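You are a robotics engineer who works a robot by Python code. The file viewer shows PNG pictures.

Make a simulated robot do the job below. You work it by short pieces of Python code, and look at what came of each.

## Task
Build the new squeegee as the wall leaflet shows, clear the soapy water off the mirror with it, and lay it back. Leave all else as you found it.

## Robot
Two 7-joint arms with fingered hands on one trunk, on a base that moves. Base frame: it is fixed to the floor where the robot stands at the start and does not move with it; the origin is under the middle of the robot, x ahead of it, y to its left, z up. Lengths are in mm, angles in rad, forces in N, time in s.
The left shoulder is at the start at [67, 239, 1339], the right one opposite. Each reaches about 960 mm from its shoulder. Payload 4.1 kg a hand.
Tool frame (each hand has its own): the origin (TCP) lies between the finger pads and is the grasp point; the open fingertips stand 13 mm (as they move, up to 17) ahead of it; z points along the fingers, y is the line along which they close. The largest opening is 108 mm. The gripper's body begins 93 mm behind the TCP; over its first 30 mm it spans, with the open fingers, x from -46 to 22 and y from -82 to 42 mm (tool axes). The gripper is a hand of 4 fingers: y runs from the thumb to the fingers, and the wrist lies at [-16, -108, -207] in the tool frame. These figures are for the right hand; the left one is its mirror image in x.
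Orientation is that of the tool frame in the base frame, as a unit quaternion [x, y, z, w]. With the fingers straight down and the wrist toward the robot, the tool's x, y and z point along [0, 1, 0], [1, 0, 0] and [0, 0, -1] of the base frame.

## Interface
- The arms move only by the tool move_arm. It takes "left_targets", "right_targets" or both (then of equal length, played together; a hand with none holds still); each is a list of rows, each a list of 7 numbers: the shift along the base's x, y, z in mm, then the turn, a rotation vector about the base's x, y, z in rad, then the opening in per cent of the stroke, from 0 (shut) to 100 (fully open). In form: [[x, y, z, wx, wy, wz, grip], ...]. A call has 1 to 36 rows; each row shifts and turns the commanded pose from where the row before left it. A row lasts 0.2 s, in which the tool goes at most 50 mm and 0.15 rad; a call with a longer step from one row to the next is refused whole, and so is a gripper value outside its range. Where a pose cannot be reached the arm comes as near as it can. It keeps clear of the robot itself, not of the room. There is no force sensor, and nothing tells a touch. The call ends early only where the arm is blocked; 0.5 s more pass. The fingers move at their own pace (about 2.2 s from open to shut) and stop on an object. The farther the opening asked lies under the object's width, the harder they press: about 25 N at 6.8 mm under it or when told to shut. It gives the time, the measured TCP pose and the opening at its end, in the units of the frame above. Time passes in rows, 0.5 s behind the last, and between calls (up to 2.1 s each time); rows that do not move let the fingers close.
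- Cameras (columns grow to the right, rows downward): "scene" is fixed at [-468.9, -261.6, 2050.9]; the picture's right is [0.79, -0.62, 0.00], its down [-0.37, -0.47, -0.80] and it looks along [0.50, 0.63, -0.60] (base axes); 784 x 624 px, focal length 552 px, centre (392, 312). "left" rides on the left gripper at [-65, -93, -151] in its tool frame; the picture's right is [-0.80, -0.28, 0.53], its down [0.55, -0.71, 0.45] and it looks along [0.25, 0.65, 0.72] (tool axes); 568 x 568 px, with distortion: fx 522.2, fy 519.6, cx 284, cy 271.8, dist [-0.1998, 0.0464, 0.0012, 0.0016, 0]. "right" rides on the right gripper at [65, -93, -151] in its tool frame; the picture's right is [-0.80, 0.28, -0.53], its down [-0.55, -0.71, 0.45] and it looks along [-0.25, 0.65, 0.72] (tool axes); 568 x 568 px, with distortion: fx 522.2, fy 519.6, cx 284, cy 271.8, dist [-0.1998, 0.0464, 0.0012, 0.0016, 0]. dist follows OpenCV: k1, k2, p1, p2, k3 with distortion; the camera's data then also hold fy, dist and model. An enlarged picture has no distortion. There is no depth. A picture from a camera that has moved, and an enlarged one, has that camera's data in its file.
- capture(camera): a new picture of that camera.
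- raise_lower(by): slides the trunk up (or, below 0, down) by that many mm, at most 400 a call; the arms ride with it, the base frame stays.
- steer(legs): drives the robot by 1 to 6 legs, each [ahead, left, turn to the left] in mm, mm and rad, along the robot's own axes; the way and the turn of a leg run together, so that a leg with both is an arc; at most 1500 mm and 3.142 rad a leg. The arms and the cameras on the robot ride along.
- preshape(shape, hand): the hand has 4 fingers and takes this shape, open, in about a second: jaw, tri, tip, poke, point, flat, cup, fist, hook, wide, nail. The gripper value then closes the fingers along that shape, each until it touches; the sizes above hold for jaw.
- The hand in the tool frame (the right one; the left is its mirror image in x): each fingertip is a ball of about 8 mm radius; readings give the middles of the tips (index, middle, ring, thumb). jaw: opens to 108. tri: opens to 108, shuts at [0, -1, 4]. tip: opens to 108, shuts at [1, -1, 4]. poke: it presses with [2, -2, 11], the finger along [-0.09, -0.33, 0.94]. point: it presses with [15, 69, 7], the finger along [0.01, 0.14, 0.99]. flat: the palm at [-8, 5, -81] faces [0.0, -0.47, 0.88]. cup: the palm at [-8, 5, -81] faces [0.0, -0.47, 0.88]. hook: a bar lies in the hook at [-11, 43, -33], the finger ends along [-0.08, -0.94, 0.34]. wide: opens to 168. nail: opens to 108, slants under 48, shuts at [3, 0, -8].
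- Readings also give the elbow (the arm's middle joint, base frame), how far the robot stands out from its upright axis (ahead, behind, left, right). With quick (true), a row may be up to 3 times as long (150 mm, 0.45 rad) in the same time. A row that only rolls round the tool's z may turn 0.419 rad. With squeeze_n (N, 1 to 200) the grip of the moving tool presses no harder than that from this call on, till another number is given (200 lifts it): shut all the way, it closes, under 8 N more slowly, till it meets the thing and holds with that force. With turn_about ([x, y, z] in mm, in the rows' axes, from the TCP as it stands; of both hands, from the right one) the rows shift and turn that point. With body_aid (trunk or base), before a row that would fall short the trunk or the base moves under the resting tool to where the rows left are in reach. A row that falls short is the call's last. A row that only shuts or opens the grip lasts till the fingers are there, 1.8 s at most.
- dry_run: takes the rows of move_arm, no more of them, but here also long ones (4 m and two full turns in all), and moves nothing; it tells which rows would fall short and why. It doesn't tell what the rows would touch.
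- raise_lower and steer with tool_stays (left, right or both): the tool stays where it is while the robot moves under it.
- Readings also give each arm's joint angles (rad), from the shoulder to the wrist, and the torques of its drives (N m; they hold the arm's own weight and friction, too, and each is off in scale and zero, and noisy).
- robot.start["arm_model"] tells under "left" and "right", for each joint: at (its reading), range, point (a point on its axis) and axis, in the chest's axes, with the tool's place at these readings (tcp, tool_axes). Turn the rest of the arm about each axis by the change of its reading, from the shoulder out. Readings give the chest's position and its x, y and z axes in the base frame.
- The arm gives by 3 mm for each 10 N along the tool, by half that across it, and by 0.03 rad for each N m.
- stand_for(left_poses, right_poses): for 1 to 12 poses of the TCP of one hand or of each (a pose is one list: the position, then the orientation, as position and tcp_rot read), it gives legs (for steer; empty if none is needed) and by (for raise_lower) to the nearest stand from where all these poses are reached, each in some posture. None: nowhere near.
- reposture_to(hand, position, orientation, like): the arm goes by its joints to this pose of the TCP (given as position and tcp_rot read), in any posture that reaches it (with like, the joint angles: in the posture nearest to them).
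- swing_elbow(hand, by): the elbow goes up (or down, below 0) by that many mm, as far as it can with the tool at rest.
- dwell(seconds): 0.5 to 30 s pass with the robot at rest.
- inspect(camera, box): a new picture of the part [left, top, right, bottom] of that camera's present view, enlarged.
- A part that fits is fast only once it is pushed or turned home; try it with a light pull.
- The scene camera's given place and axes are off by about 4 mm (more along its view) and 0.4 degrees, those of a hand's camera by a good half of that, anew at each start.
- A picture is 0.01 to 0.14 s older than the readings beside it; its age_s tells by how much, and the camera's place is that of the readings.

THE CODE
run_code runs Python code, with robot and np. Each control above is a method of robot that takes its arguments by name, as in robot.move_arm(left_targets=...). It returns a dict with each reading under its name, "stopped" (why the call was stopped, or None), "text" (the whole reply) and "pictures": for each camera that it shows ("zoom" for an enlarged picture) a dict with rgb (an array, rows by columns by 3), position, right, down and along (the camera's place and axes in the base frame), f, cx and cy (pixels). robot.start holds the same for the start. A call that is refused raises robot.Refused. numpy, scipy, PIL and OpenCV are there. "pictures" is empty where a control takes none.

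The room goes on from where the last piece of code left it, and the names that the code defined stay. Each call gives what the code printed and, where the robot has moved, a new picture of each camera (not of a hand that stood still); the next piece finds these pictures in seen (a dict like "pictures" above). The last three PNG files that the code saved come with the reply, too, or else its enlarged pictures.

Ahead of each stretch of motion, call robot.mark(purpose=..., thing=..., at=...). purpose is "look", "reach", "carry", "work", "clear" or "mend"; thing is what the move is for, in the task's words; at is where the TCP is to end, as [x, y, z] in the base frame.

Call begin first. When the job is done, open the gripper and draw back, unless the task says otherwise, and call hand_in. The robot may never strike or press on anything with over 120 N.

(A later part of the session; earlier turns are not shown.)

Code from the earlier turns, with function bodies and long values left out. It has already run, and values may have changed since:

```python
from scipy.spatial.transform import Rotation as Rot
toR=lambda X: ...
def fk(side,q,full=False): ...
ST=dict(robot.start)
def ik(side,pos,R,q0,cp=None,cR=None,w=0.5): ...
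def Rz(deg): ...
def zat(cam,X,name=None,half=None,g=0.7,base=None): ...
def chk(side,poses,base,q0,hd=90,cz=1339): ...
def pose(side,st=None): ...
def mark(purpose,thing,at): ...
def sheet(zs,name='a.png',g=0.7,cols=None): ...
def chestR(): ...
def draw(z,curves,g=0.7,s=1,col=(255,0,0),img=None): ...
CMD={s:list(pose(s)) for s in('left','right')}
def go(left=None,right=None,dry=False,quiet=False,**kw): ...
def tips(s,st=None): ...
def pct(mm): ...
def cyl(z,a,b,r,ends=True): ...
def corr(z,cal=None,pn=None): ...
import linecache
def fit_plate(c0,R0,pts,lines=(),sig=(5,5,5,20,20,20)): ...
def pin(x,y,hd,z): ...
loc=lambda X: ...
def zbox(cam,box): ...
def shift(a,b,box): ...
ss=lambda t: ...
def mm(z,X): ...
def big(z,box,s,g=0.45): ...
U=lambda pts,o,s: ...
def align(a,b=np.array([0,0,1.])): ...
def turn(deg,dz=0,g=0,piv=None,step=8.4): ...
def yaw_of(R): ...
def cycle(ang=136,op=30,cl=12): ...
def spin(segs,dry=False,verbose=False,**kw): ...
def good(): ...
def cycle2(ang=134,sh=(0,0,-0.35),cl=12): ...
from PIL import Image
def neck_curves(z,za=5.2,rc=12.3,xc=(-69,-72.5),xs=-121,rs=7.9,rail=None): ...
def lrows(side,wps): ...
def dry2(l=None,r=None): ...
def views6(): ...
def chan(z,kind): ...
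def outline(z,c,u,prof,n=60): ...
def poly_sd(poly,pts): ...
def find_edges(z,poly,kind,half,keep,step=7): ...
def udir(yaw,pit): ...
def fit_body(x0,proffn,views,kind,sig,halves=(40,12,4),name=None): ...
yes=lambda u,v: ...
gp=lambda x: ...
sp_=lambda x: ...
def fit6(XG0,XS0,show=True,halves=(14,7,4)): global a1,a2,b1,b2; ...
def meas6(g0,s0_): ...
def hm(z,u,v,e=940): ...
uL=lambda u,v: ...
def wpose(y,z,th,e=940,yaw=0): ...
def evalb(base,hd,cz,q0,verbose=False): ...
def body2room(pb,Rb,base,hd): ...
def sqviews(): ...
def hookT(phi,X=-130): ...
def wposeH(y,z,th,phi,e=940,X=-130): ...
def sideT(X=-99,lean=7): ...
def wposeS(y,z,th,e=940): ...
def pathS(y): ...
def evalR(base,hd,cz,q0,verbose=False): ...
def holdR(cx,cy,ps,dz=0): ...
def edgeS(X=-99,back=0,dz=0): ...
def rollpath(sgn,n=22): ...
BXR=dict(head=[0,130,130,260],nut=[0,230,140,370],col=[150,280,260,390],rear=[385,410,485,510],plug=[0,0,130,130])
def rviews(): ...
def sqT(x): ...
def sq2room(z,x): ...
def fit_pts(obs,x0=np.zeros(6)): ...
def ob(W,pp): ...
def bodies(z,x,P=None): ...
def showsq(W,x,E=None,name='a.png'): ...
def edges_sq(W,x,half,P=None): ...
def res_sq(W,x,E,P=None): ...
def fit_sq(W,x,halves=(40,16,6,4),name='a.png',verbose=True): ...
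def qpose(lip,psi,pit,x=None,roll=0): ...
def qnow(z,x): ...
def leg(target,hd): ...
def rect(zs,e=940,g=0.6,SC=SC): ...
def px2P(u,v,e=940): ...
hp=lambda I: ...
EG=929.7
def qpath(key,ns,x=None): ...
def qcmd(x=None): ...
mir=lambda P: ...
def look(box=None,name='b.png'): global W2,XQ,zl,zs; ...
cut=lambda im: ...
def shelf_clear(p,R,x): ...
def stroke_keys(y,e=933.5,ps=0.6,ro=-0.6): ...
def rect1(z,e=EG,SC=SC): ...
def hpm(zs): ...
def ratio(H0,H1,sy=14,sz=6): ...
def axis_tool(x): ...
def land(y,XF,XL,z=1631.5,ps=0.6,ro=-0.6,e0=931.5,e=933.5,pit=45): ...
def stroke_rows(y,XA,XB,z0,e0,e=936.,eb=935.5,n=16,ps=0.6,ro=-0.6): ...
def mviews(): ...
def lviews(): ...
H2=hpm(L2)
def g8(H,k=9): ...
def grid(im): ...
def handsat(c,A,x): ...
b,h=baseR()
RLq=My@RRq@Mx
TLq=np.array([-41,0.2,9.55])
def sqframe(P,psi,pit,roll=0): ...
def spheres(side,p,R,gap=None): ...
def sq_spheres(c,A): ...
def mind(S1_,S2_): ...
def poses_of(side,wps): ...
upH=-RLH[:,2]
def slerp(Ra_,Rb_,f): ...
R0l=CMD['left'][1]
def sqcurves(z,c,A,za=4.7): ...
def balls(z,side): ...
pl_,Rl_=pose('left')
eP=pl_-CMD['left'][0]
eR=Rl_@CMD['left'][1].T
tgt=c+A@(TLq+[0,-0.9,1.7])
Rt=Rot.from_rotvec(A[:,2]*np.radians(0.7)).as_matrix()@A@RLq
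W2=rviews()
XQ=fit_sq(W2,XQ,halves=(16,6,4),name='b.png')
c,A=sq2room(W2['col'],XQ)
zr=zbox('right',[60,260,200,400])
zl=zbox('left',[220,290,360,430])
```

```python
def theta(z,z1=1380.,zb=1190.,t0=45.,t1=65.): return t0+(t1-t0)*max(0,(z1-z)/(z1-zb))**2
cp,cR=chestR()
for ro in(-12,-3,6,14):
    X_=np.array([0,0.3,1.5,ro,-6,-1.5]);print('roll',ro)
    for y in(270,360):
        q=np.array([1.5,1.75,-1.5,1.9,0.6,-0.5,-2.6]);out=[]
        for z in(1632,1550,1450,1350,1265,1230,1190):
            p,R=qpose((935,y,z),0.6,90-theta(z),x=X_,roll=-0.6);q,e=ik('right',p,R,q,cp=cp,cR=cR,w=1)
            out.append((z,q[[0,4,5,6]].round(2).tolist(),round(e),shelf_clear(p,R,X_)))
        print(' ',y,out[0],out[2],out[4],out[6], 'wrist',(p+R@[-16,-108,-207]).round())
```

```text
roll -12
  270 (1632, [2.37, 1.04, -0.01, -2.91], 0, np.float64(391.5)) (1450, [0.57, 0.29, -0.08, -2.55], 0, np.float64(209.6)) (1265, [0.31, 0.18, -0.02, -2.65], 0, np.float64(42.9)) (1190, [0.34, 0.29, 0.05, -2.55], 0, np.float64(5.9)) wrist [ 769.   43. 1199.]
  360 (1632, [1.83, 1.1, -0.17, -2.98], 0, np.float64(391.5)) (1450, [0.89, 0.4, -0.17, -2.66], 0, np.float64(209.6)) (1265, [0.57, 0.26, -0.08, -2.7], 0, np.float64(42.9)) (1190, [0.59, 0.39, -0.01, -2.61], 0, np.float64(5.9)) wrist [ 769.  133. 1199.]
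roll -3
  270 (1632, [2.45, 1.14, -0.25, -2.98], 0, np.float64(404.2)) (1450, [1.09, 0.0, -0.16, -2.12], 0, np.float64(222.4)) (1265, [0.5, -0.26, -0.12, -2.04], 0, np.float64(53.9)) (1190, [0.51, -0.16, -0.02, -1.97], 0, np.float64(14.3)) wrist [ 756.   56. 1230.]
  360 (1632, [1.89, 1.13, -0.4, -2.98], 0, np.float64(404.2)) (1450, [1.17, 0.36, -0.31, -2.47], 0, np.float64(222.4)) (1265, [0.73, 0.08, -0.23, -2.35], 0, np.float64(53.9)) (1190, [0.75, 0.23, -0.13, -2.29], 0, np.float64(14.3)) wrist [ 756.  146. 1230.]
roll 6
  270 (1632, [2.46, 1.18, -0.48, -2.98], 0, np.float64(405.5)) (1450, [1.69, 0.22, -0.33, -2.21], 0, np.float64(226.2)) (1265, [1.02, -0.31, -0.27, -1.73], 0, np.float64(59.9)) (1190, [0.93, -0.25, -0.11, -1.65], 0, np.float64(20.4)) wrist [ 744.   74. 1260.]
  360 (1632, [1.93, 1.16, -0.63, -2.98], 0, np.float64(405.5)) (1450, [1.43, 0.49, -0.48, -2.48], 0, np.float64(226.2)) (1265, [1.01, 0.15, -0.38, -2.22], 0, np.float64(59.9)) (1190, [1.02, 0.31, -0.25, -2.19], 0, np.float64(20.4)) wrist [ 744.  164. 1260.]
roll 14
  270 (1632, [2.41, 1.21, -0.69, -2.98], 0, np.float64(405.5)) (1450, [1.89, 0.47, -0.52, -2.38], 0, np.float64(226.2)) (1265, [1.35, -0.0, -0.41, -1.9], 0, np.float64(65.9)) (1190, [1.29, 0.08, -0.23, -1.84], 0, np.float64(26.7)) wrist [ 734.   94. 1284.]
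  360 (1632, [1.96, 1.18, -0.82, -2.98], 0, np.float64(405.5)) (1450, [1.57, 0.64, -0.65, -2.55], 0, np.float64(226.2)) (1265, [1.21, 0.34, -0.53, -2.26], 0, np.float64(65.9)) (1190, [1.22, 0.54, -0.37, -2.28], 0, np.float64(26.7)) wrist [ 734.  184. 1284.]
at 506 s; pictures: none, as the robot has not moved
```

```python
print(robot.start['stands out'],ST['stands out'])
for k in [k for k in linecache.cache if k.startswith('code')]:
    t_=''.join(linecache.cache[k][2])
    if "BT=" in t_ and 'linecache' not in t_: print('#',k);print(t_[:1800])
def trial(de1,de2,ro,cz=1421,hd=None,yaw=-1.5,ys=(270,360)):
    X_=np.array([0,0.3,1.5,ro,-6,yaw]);cp_=np.array([cp[0]+de1,cp[1]+de2,cz]);cR_=cR if hd is None else Rz(hd)
    for y in ys:
        q=np.array([1.5,1.75,-1.5,1.9,0.6,-0.5,-2.6]);Qs=[]
        for z in(1632,1550,1450,1350,1265,1230,1190):
            p,R=qpose((935,y,z),0.6,90-theta(z),x=X_,roll=-0.6);q,e=ik('right',p,R,q,cp=cp_,cR=cR_,w=1);Qs.append(q)
        Qs=np.array(Qs);print((de1,de2,ro,cz,y),'top',Qs[0].round(2),'mid',Qs[2].round(2),'bot',Qs[-1].round(2),'elb',(cp_+cR_@fk('right',Qs[2],True)[2][3]).round())
for de1 in(50,100):
    for ro in(-3,6): trial(de1,0,ro)
```

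```text
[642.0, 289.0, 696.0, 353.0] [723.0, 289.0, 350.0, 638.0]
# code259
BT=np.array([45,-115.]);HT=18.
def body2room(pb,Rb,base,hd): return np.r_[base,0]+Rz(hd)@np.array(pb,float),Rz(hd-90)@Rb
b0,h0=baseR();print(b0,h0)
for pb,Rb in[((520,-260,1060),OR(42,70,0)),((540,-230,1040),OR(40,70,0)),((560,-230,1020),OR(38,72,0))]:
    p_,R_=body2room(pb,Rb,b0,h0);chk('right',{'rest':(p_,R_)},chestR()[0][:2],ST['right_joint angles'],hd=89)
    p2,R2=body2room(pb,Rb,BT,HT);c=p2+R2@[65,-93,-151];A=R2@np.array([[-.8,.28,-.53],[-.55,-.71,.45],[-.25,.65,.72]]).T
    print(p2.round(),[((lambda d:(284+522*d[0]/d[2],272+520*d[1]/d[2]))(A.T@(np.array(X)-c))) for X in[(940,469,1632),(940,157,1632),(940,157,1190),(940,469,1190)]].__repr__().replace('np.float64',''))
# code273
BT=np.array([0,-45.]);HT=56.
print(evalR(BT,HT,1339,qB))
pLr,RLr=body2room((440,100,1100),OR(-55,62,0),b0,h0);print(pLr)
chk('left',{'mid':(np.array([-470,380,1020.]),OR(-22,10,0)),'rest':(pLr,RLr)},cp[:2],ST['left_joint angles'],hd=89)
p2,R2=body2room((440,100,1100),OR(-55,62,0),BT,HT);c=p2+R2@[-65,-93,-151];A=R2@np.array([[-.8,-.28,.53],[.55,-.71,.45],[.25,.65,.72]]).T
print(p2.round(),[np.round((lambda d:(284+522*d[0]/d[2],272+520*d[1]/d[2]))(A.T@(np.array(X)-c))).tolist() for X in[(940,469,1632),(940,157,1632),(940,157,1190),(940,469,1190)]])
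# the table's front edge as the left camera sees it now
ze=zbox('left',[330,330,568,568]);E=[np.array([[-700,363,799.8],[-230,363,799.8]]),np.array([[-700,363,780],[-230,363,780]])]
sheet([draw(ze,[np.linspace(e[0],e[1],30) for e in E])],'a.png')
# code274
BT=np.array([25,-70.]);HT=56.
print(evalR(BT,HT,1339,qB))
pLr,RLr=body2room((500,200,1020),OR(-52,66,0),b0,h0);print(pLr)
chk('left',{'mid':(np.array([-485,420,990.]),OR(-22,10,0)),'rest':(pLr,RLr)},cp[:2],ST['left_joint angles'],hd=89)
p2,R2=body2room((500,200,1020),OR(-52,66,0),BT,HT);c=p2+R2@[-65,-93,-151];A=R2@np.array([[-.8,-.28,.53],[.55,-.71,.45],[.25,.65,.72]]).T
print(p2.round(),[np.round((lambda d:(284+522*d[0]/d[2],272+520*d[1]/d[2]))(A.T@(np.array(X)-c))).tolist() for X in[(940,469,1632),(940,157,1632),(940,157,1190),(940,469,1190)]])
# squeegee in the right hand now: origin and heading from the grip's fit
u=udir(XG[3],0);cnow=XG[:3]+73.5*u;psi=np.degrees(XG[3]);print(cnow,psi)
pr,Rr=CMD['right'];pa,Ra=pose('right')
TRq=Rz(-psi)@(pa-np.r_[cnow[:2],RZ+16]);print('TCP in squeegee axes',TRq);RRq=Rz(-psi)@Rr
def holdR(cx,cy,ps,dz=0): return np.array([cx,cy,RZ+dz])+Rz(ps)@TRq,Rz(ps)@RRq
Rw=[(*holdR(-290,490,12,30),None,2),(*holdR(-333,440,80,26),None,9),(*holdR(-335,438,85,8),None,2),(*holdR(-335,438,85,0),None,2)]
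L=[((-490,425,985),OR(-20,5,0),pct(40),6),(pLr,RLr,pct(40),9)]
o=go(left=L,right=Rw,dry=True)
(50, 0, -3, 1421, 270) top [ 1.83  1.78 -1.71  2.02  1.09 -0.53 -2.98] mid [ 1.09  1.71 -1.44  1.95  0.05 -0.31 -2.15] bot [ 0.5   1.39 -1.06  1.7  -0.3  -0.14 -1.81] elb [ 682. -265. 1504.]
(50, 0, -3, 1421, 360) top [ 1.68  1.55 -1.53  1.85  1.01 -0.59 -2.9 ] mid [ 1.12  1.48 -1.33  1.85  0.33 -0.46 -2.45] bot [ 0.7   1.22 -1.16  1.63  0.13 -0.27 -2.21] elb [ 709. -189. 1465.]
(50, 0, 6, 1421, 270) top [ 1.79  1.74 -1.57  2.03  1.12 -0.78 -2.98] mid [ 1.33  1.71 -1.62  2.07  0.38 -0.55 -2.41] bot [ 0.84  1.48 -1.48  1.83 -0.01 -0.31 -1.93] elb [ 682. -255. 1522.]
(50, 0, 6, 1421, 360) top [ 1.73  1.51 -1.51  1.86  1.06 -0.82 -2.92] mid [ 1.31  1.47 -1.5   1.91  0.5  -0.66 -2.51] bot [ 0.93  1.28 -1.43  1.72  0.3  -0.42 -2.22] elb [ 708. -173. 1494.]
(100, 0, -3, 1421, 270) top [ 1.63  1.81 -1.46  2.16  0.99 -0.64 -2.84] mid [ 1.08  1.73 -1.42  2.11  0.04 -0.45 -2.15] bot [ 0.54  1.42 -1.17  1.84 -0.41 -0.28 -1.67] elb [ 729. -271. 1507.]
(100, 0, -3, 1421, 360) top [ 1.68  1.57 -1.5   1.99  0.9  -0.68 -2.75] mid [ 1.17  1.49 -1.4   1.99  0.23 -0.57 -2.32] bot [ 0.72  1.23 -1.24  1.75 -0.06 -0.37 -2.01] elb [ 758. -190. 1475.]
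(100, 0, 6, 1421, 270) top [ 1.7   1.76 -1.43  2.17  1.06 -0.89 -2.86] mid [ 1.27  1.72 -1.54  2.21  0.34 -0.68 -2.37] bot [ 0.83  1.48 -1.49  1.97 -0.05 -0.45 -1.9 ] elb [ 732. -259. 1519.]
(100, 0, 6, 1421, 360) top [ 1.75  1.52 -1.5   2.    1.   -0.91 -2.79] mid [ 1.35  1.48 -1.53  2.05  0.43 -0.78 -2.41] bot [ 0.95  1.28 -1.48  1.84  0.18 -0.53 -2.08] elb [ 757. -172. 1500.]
at 506 s; pictures: none, as the robot has not moved
```

```python
XT=np.array([0,0.0,0.5,3,2.7,-0.5])
def right_to(c,A,X_):
    pr_,Rr_=pose('right');eP=pr_-CMD['right'][0];eR=Rr_@CMD['right'][1].T
    _,(p,R)=handsat(c,A,X_);return p-eP,eR.T@R
p,R=right_to(c,A,XT)
print(mind(spheres('left',*pose('left'),18)[:-4],spheres('right',p,R,38)))
mark('mend','squeegee, to grip it anew',p)
go(right=[(None,None,pct(37),1),(p,R,None,3)])
XQ=XT.copy();W2=rviews();XQ=fit_sq(W2,XQ,halves=(90,40,16,6,4),name='a.png');print(ST['left_fingertips'],ST['left_finger_gap'])
```

```text
36.40794418645989
right t 508.6 tcp [ 478.61  344.04 1285.4 ] err [-2.68 -2.42  2.35] rot err mrad [ 5.   -1.16  5.6 ] gap 39.0 
   q [ 1.1   1.37 -1.6   2.34 -0.22 -0.66 -2.21] tau [16.07  9.93  7.97  2.83 -1.   -0.29 -0.08] elbow [ 660. -156. 1443.]
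["right joints allow a turn about the tool's z of: [6.283, -3.316]"]
in hand [-3.19  1.71  2.76  2.57  3.13 -2.09] rms 1.01 [6, 71, 26, 33]
[[-10.2, 14.0, 4.5], [8.6, 15.2, 2.9], [27.9, -4.5, -70.9], [-0.2, -14.7, 1.0]] 15.2
at 509 s; pictures: scene, right, a.png
```

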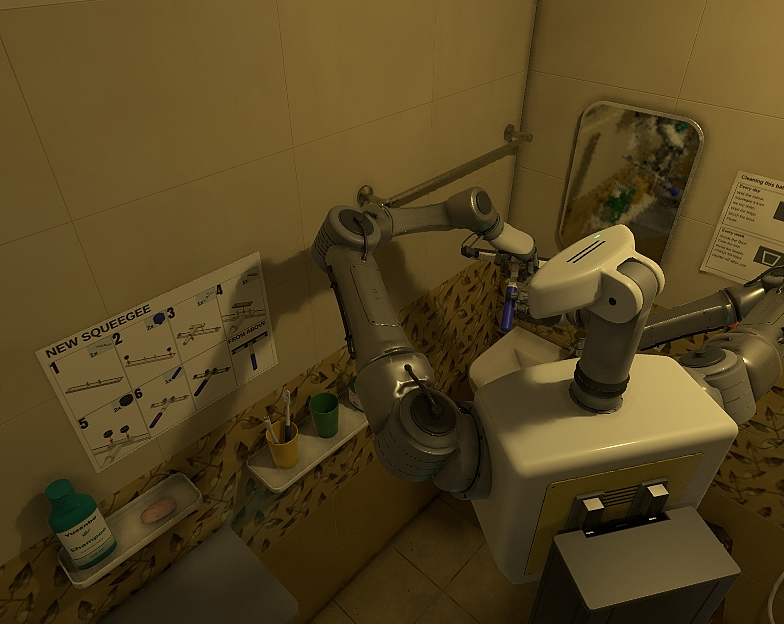

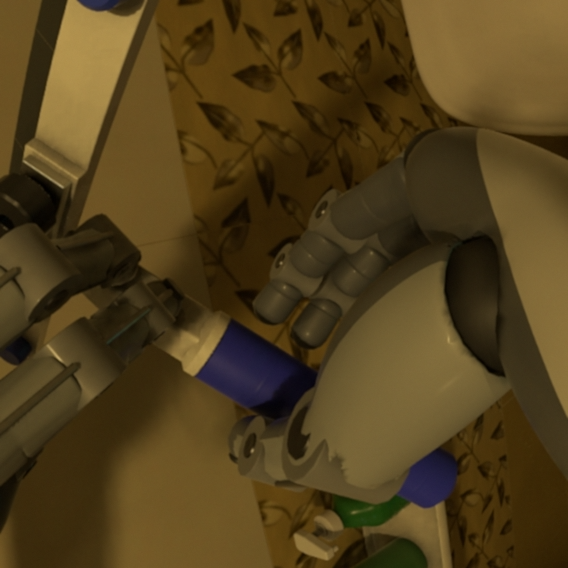

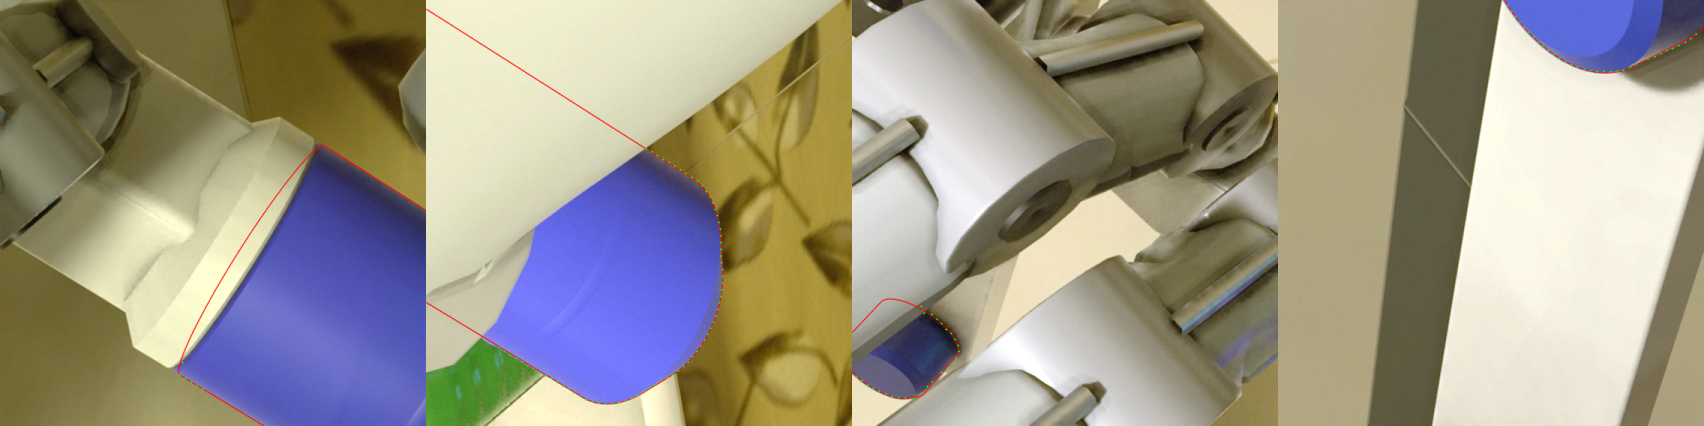

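```python
c,A=sq2room(W2['col'],XQ)
XT=np.array([-1.5,0.0,0.8,2.6,2.9,-0.8])
p,R=right_to(c,A,XT);print(p-CMD['right'][0])
go(right=[(p,R,None,1)])
XQ=XT.copy();W2=rviews();XQ=fit_sq(W2,XQ,halves=(40,16,6,4),name='a.png')
c,A=sq2room(W2['col'],XQ)
zl=zat('left',c+A@[-105,0,5],half=95);sheet([draw(zl,sqcurves(zl,c,A)+balls(zl,'right'))],'b.png',g=0.55)
```

```text
[-3.17  0.43  0.61]
right t 510.1 tcp [ 474.87  345.4  1285.3 ] err [-3.25 -1.48  1.63] rot err mrad [ 1.57 -5.24  2.43] gap 39.0 
   q [ 1.1   1.35 -1.6   2.36 -0.22 -0.7  -2.2 ] tau [15.78  8.97  7.62  2.95 -1.05 -0.29 -0.1 ] elbow [ 662. -151. 1440.]
["right joints allow a turn about the tool's z of: [5.76, -3.316]"]
in hand [-1.88 -0.82  0.31  2.98  3.   -0.88] rms 1.13 [21, 70, 24, 21]
at 510 s; pictures: scene, right, a.png, b.png
```

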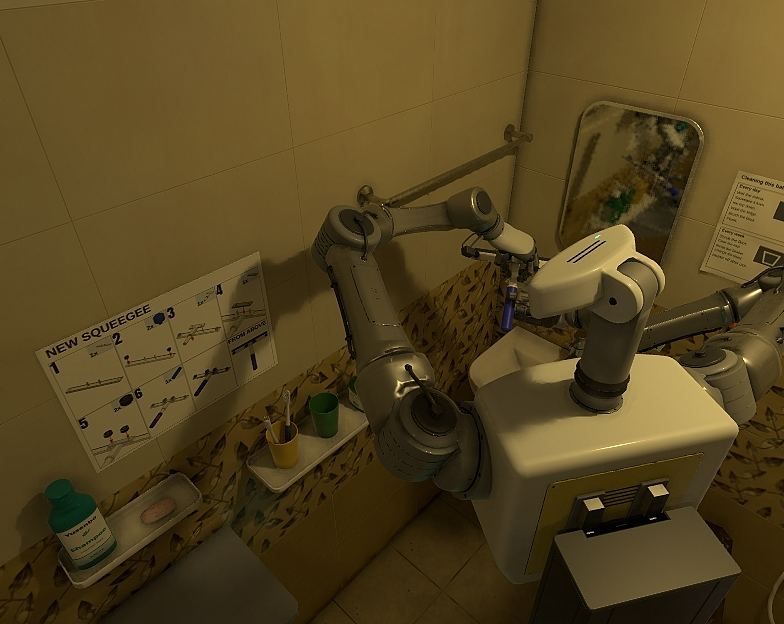

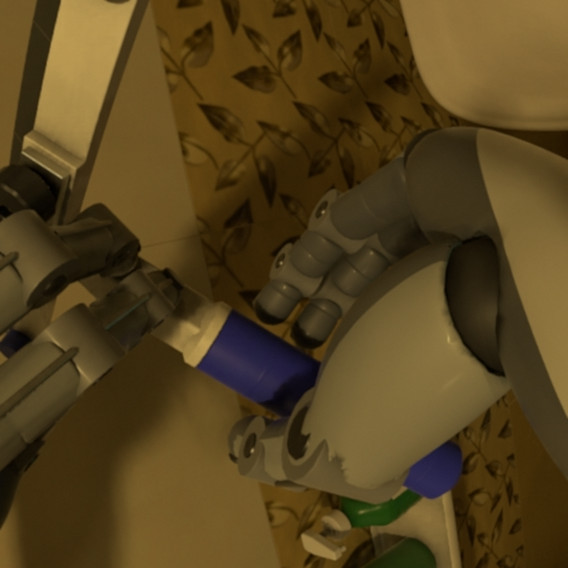

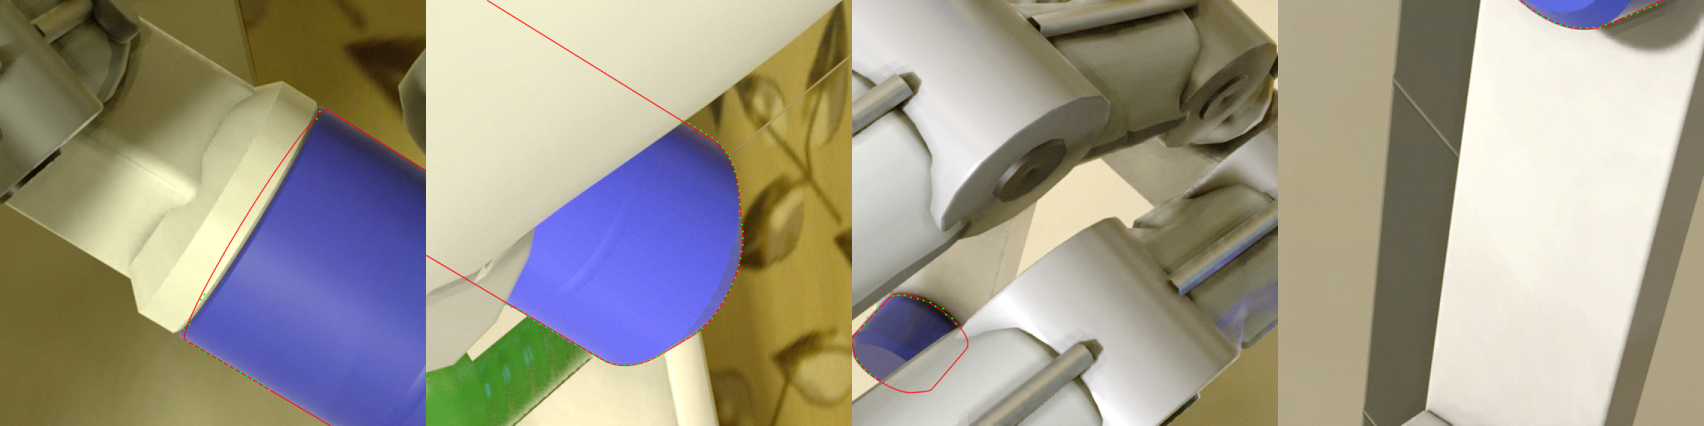

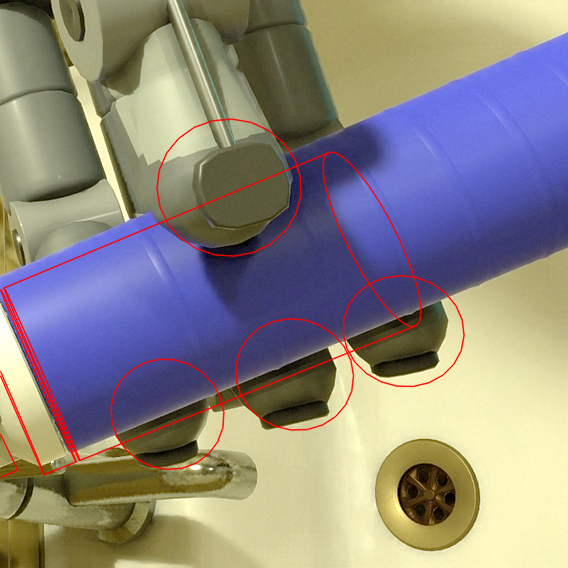

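```python
go(right=[(None,None,pct(16),1)]);print(ST['right_fingertips'])
W2=rviews();XQ=fit_sq(W2,XQ,halves=(40,16,6,4),name='a.png')
XF=XQ.copy();XF[4]=2.9
pOb=np.array([191.8,405,1123.]);ROb=R0l
pl0,Rl0=CMD['left']
WLb=[(None,None,pct(40),1),(pl0+upH*40,None,None,2),(pl0+upH*105+[-30,-5,0],slerp(ROb,Rl0,0.92),None,2),(np.array([290,360,1330.]),slerp(ROb,Rl0,0.55),None,5),(pOb,ROb,None,7)]
y2=268
pHov,RHov=qpose((912,y2,1636),0.6,38,x=XF,roll=-0.6)
WRb=[(None,None,None,5),(pHov+[-30,0,-15],RHov,None,11),(pHov,RHov,None,1)]
PL_=poses_of('left',WLb);PR_=poses_of('right',WRb);print(len(PL_),len(PR_))
o_,B_=sqT(XF)
print([ (round(mind(spheres('left',*a,gap=40),spheres('right',*c))),round(mind(spheres('left',*a,gap=40)[:-2],sq_spheres(c[0]+c[1]@o_,c[1]@B_)))) for a,c in zip(PL_,PR_)])
go(left=WLb,right=WRb,dry=True);
```

```text
right t 511.4 tcp [ 474.59  345.55 1285.3 ] err [-3.53 -1.33  1.63] rot err mrad [ 2.05 -5.74  5.8 ] gap 22.7 
   q [ 1.1   1.35 -1.6   2.36 -0.22 -0.7  -2.2 ] tau [15.06 10.05  8.13  2.3  -1.09 -0.22  0.  ] elbow [ 659. -151. 1439.]
["right joints allow a turn about the tool's z of: [5.76, -3.316]"]
[[9.7, 18.3, 3.8], [-9.7, 18.1, 3.5], [-26.1, 17.5, -0.6], [-0.3, -17.2, 2.0]]
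in hand [-1.92 -1.75 -0.59  2.14  2.46 -0.41] rms 1.25 [26, 74, 27, 7]
17 17
[(37, -17), (45, -4), (50, 12), (64, 50), (88, 91), (76, 100), (81, 107), (123, 126), (183, 171), (250, 229), (303, 280), (361, 337), (423, 398), (488, 462), (556, 527), (626, 592), (692, 654)]
17 rows; every row is in reach
left fingertips at the last pose, as now bent (base frame): [[135.0, 418.0, 1138.0], [132.0, 437.0, 1139.0], [54.0, 446.0, 1140.0], [124.0, 427.0, 1111.0]]
right fingertips at the last pose, as now bent (base frame): [[778.0, 386.0, 1566.0], [763.0, 384.0, 1553.0], [750.0, 381.0, 1543.0], [748.0, 381.0, 1586.0]]
at 511 s; pictures: scene, right, a.png
```

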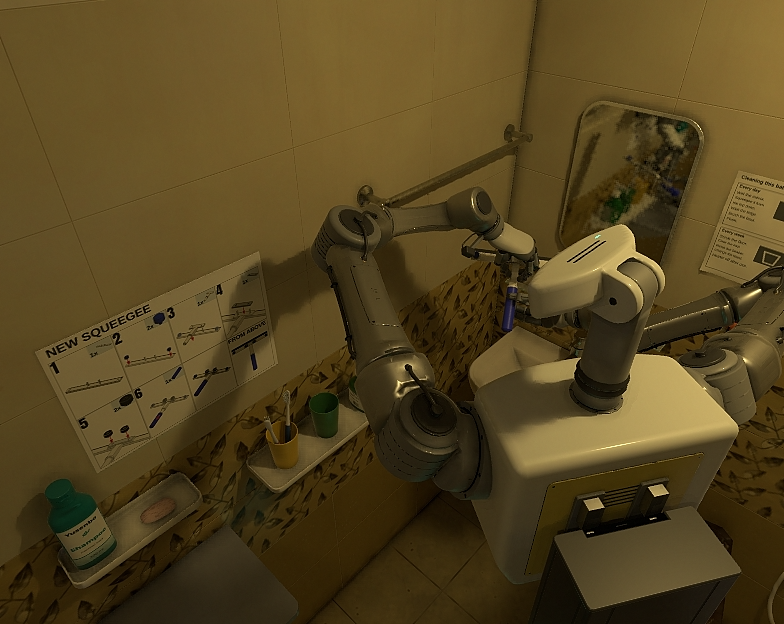

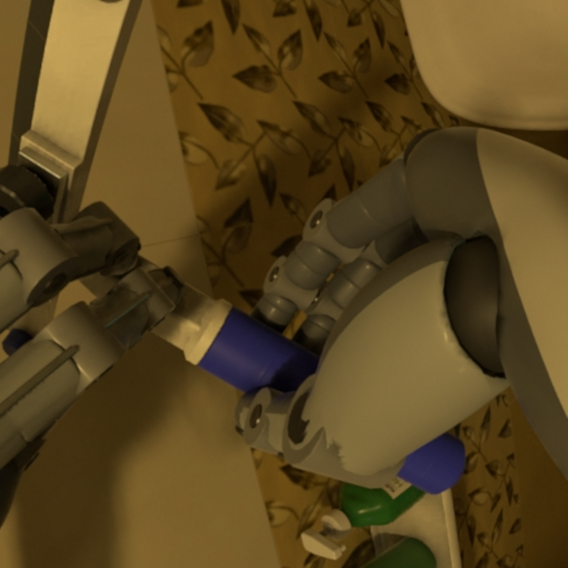

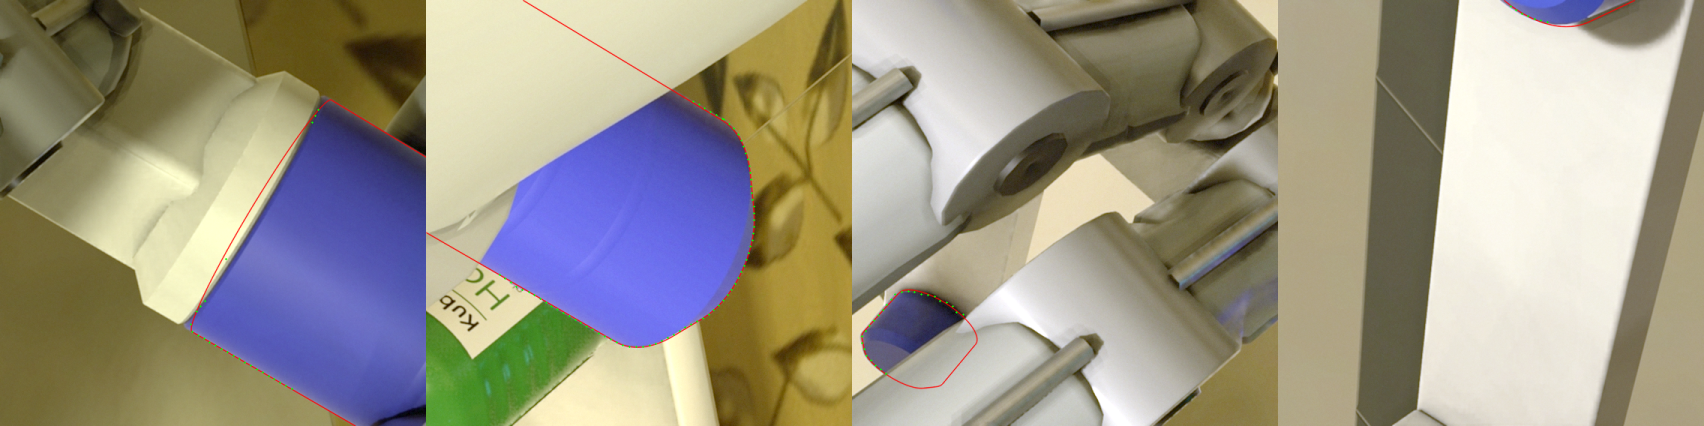

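```python
WLb=[(None,None,pct(40),1),(pl0+upH*3,None,None,1),(pl0+upH*40,None,None,2),(pl0+upH*105+[-30,-5,0],slerp(ROb,Rl0,0.92),None,2),(np.array([290,360,1330.]),slerp(ROb,Rl0,0.55),None,5),(pOb,ROb,None,7)]
WRb=[(None,None,None,6),(pHov+[-30,0,-15],RHov,None,11),(pHov,RHov,None,1)]
mark('carry','squeegee to the mirror',pHov)
go(left=WLb,right=WRb)
print(BXR)
look()
```

```text
left t 517.4 tcp [ 189.26  405.78 1125.6 ] err [-2.54  0.78  2.6 ] rot err mrad [-11.9   -2.86   7.1 ] gap 42.5 
   q [-0.11  0.62 -0.49  1.84 -0.26  0.69  0.81] tau [ 6.03  7.17  5.82  8.42 -0.27  1.18  0.23] elbow [-310.  225. 1107.]
right t 517.4 tcp [ 805.63  263.72 1571.6 ] err [-3.63 -2.15 -0.26] rot err mrad [-2.32  1.5   3.27] gap 22.3 
   q [ 1.93  1.77 -1.78  1.99  1.1  -0.63 -3.01] tau [14.46 -1.5  10.85 -3.59 -1.77  0.93 -0.09] elbow [ 605. -267. 1586.]
["left joints allow a turn about the tool's z of: [4.014, -3.316]", "right joints allow a turn about the tool's z of: [0.0, -4.014]"]
{'head': [0, 130, 130, 260], 'nut': [0, 230, 140, 370], 'col': [150, 280, 260, 390], 'rear': [385, 410, 485, 510], 'plug': [0, 0, 130, 130]}
in hand [-1.6  -1.36 -0.35 -2.82  4.53  0.29] rms 1.14 [35, 77, 46, 31]
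lip (array([ 911.  ,  266.84, 1633.09]), np.float64(1.398204706594415), np.float64(36.28060163073325), np.float64(-6.055872129513275)) [[915.2, 376.4, 1623.7], [906.8, 157.3, 1642.4]] 
tips [[9.7, 18.3, 3.8], [-11.0, 16.5, 2.9], [-26.4, 16.1, -0.2], [-0.3, -17.2, 2.0]] F [-10.16 -19.85   0.18]
at 517 s; pictures: scene, right, left, a.png, b.png
```

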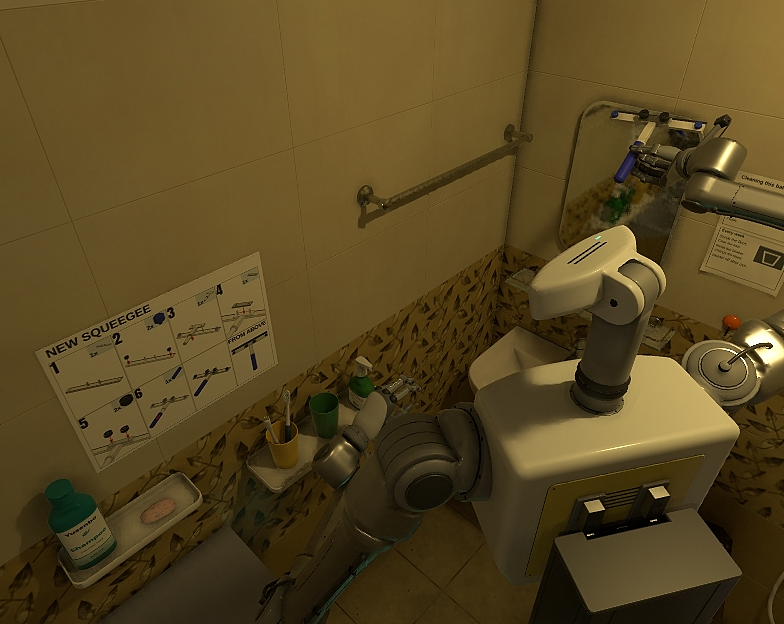

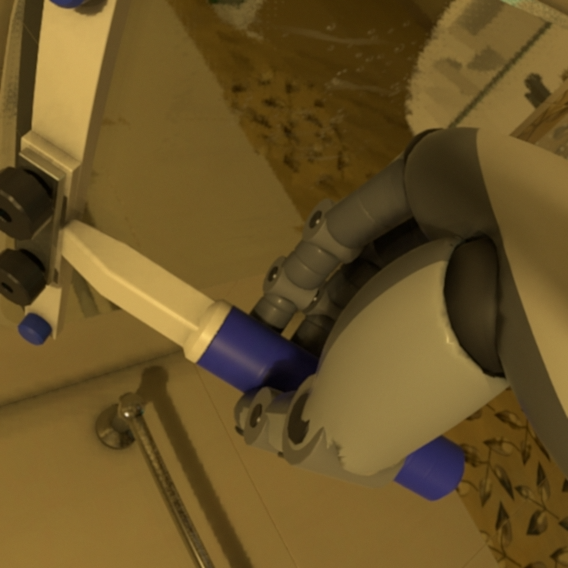

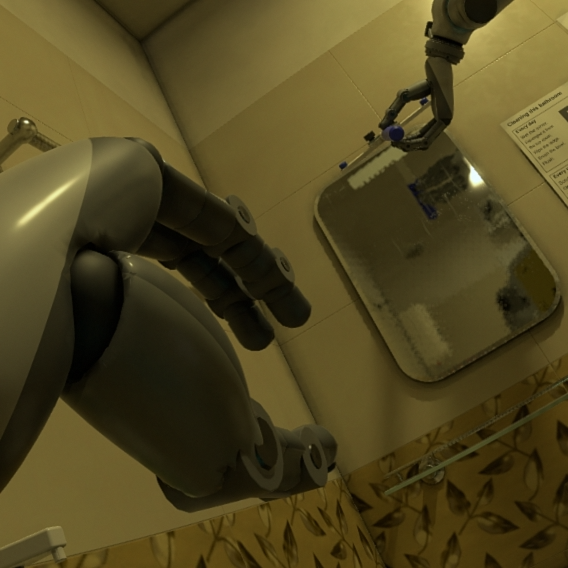

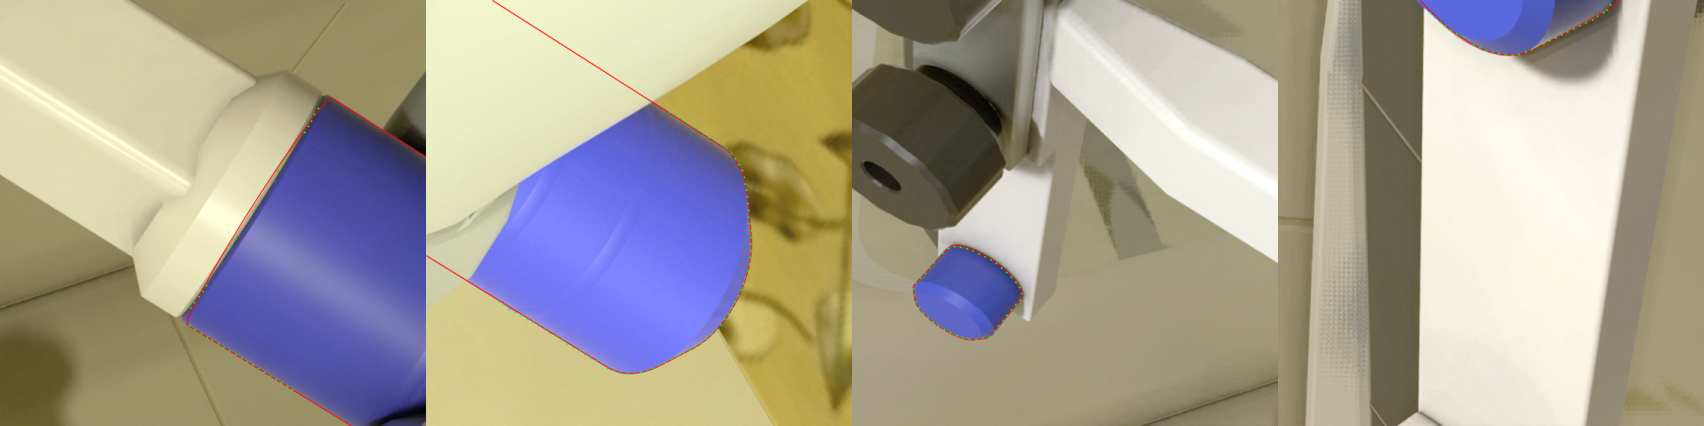

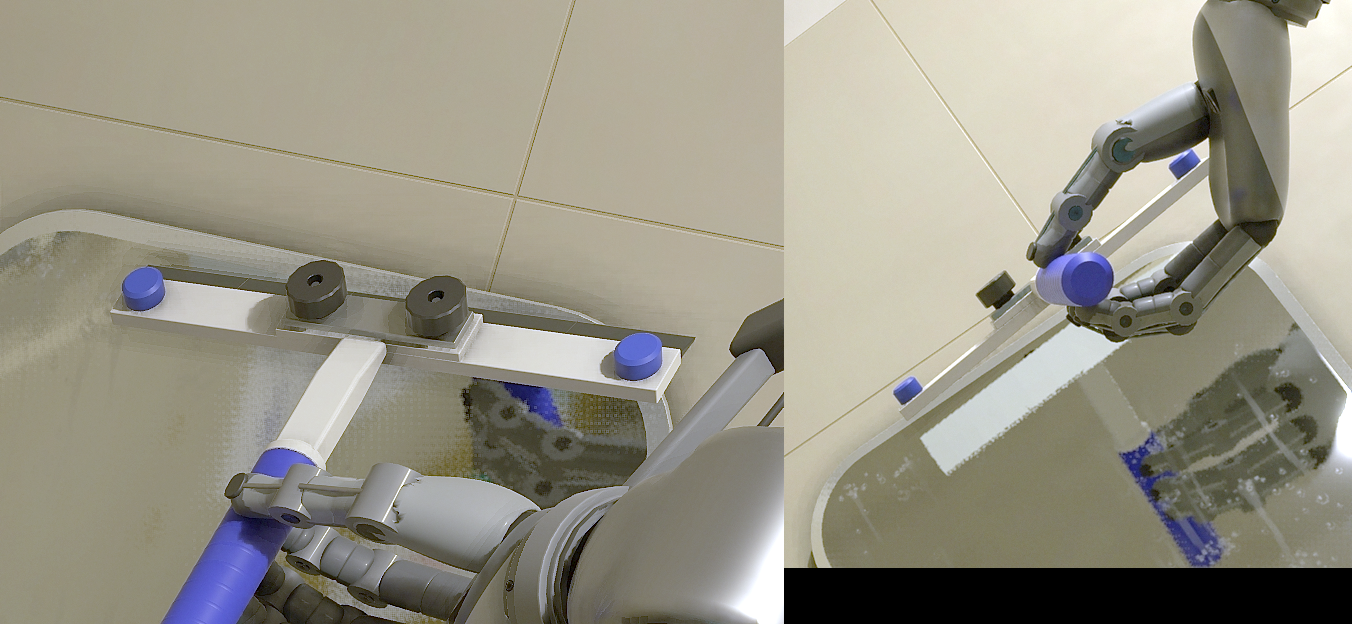

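```python
XF=XQ.copy();XF[5]+=0.2
XL=XF.copy();XL[4]=-4.0;XL[2]=1.0;XL[0]-=0.5
def land2(y,XF,XL,z=1631.5,e=937.,ps=0.6,ro=-0.6):
    pf=45-(XF[4]-XL[4]);W=[(*qpose((e-9,y,z),ps,pf,x=XF,roll=ro),None,2),(*qpose((e,y,z),ps,pf,x=XF,roll=ro),None,1)]
    for f in(1/3,2/3,1): W.append((*qpose((e,y,z),ps,pf+(45-pf)*f,x=XF*(1-f)+XL*f,roll=ro),None,1))
    return W
WL=land2(y2,XF,XL)
chk('right',{str(i):(w[0],w[1]) for i,w in enumerate(WL)},b,ST['right_joint angles'],hd=h,cz=chestR()[0][2])
print([w[0].round(1) for w in WL])
go(right=WL,dry=True);
```

```text
0          [ 1.9   1.74 -1.83  1.91  1.06 -0.45 -2.98] err 0.0 marg 0.02 elb [ 608. -263. 1585.] wr [ 727.   57. 1617.] a6 [ 0.67 -0.03  0.75]
1          [ 2.05  1.73 -2.02  1.87  1.07 -0.4  -2.98] err 0.0 marg 0.02 elb [ 606. -259. 1595.] wr [ 736.   57. 1617.] a6 [ 0.67 -0.03  0.75]
2          [ 2.04  1.72 -2.02  1.87  1.06 -0.39 -2.98] err 0.0 marg 0.03 elb [ 606. -258. 1594.] wr [ 740.   57. 1612.] a6 [ 0.66 -0.03  0.75]
3          [ 2.02  1.72 -2.03  1.86  1.04 -0.37 -2.97] err 0.0 marg 0.03 elb [ 607. -257. 1593.] wr [ 744.   57. 1607.] a6 [ 0.66 -0.02  0.75]
4          [ 2.01  1.72 -2.03  1.85  1.04 -0.35 -2.97] err 0.0 marg 0.04 elb [ 608. -256. 1592.] wr [ 748.   57. 1602.] a6 [ 0.66 -0.02  0.75]
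[array([ 823.5,  265.4, 1569.7]), array([ 832.5,  265.4, 1569.7]), array([ 836.2,  265.4, 1564.3]), array([ 840.1,  265.5, 1559.1]), array([ 844.3,  265.6, 1554. ])]
6 rows; every row is in reach
right fingertips at the last pose, as now bent (base frame): [[812.0, 392.0, 1548.0], [797.0, 391.0, 1537.0], [784.0, 388.0, 1526.0], [783.0, 385.0, 1569.0]]
at 517 s; pictures: scene
```

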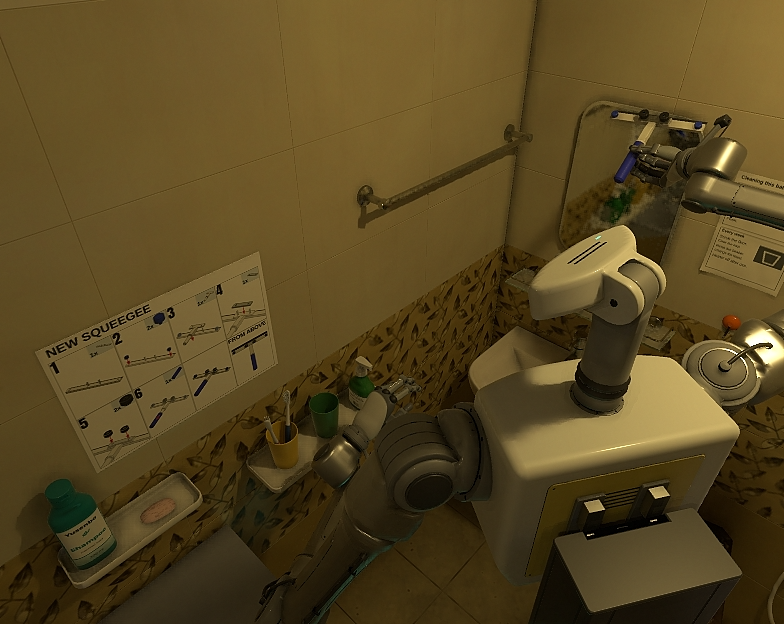

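```python
WL=land2(y2,XF,XL,z=1632.3);stF=dict(ST)
mark('work','wipe the mirror with the squeegee',WL[-1][0])
go(right=WL);XQ=XL.copy();look();print(qcmd(XL))
```

```text
right t 519.1 tcp [ 839.53  264.62 1557.3 ] err [-4.73 -0.95  2.45] rot err mrad [ -1.36 -12.72  12.98] gap 21.8 
   q [ 2.01  1.75 -2.    1.88  1.04 -0.36 -3.  ] tau [13.61 -2.03  9.87 -4.7  -0.99  0.26  0.33] elbow [ 606. -264. 1590.]
["right joints allow a turn about the tool's z of: [0.0, 0.0]"]
in hand [-2.3  -1.42  0.77 -3.18 -2.53 -0.32] rms 1.1 [10, 66, 43, 48]
lip (array([ 932.9 ,  266.25, 1633.85]), np.float64(0.18075242713576625), np.float64(44.25337241872118), np.float64(-0.23892562447952626)) [[932.9, 376.3, 1633.5], [932.9, 156.3, 1634.2]] 
tips [[9.0, 15.6, 3.0], [-11.0, 16.5, 2.9], [-27.1, 18.3, -0.3], [-1.2, -17.9, 2.1]] F [-8.5  -7.06  1.34]
(array([ 937. ,  268. , 1632.3]), np.float64(0.6000000000000005), np.float64(45.0), np.float64(-0.6000000000000005))
at 519 s; pictures: scene, right, a.png, b.png
```

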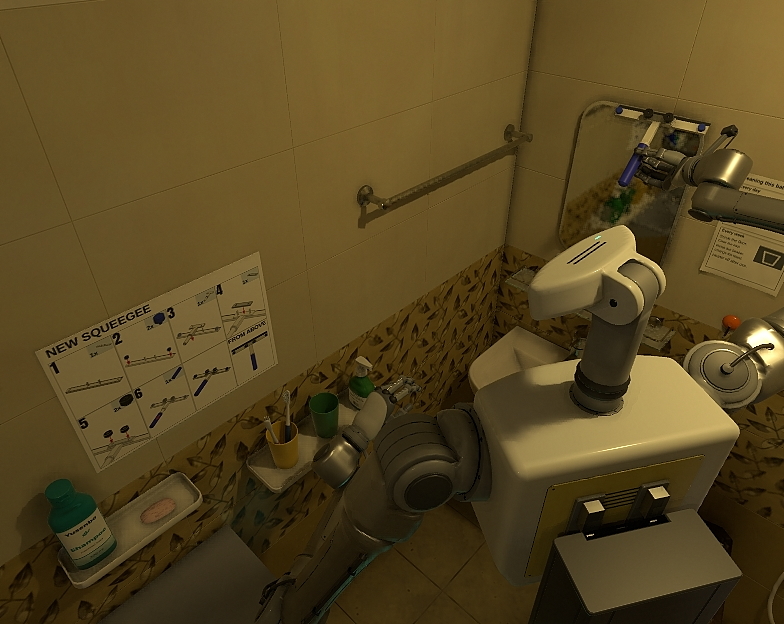

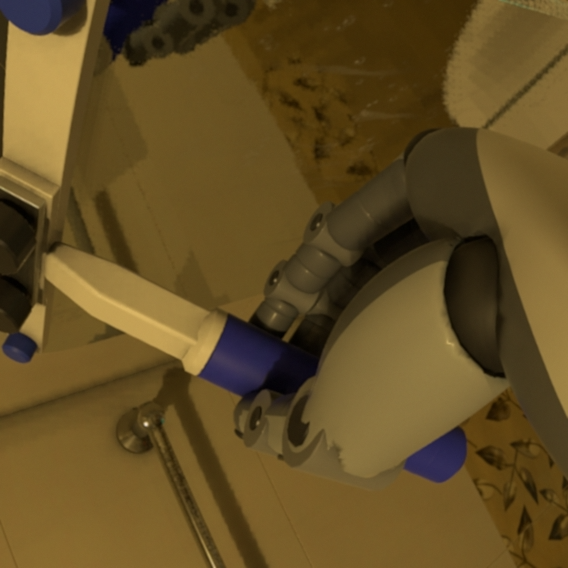

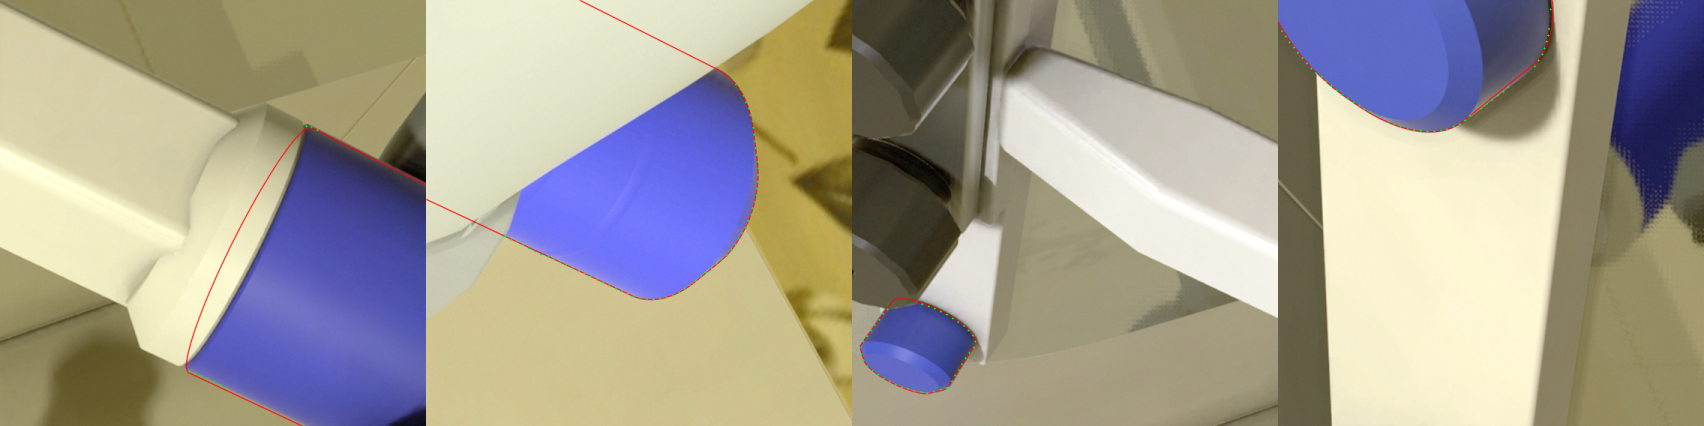

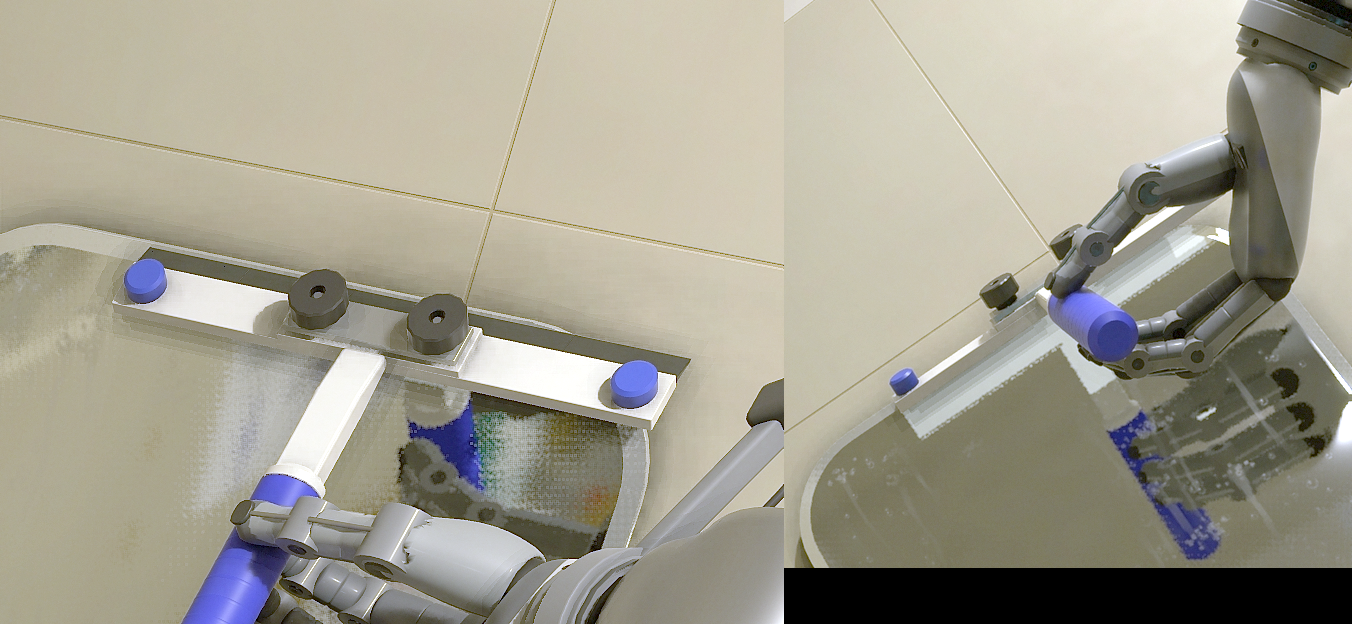

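```python
def stroke2(y,X_,z0,e0=937.,em=938.,eb=936.,n=31,ps=0.6,ro=-0.6,zb=1190.,z1=1380.):
    W=[];u=np.r_[0.5,np.ones(n-1)];zs_=z0+(zb-z0)*np.cumsum(u)/u.sum()
    for z in zs_:
        e=np.interp(-z,[-z0,-1500,-1330,-zb],[e0,em,em,eb])
        W.append((*qpose((e,y,z),ps,90-theta(z,z1=z1,zb=zb),x=X_,roll=ro),None,1))
    W.append((*qpose((eb-28,y,zb+3),ps,90-theta(zb,z1=z1,zb=zb),x=X_,roll=ro),None,2))
    return W
WS=stroke2(y2,XL,1632.3)
print([shelf_clear(w[0],w[1],XL) for w in WS[-7:]])
y3=358
# start the way up in the same motion
WU=qpath([((916,y2,1177),0.6,16.5,-0.6),((908,y2+15,1260),0.6,22,-0.6)],[3],x=XF)
o=go(right=WS+WU,dry=True)
if 'every row' in o['text']:
    mark('work','wipe the mirror with the squeegee',WS[-2][0])
    go(right=WS+WU);XQ=XF.copy();W2=rviews();XQ=fit_sq(W2,XQ,halves=(90,40,16,6,4),name='b.png');print(qnow(W2['col'],XQ))
    L3=lviews();Image.fromarray(np.hstack([grid(g8(H2)),grid(g8(hpm(L3))),grid(rect(L3,EG))])).save('a.png')
```

```text
[np.float64(52.4), np.float64(42.5), np.float64(34.1), np.float64(27.6), np.float64(19.7), np.float64(13.3), np.float64(27.1)]
36 rows; every row is in reach
right fingertips at the last pose, as now bent (base frame): [[754.0, 397.0, 1218.0], [738.0, 397.0, 1209.0], [723.0, 393.0, 1200.0], [731.0, 392.0, 1244.0]]
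right t 527.0 tcp [ 788.19  278.26 1228.3 ] err [-3.19 -2.01  2.08] rot err mrad [-1.38  6.21  8.77] gap 21.1 
   q [ 0.7   1.49 -1.22  1.74 -0.34 -0.21 -1.73] tau [15.88 16.84 10.74  0.29 -0.47 -0.54 -0.12] elbow [ 644. -241. 1423.]
["right joints allow a turn about the tool's z of: [5.585, -3.491]"]
in hand [-1.99 -0.57 -0.51 -4.27  1.65  2.33] rms 1.15 [22, 75, 45, 47]
(array([ 903.01,  286.52, 1266.85]), np.float64(3.001298192249269), np.float64(24.5093663118368), np.float64(-2.916000019577245))
at 528 s; pictures: scene, right, b.png, a.png
```

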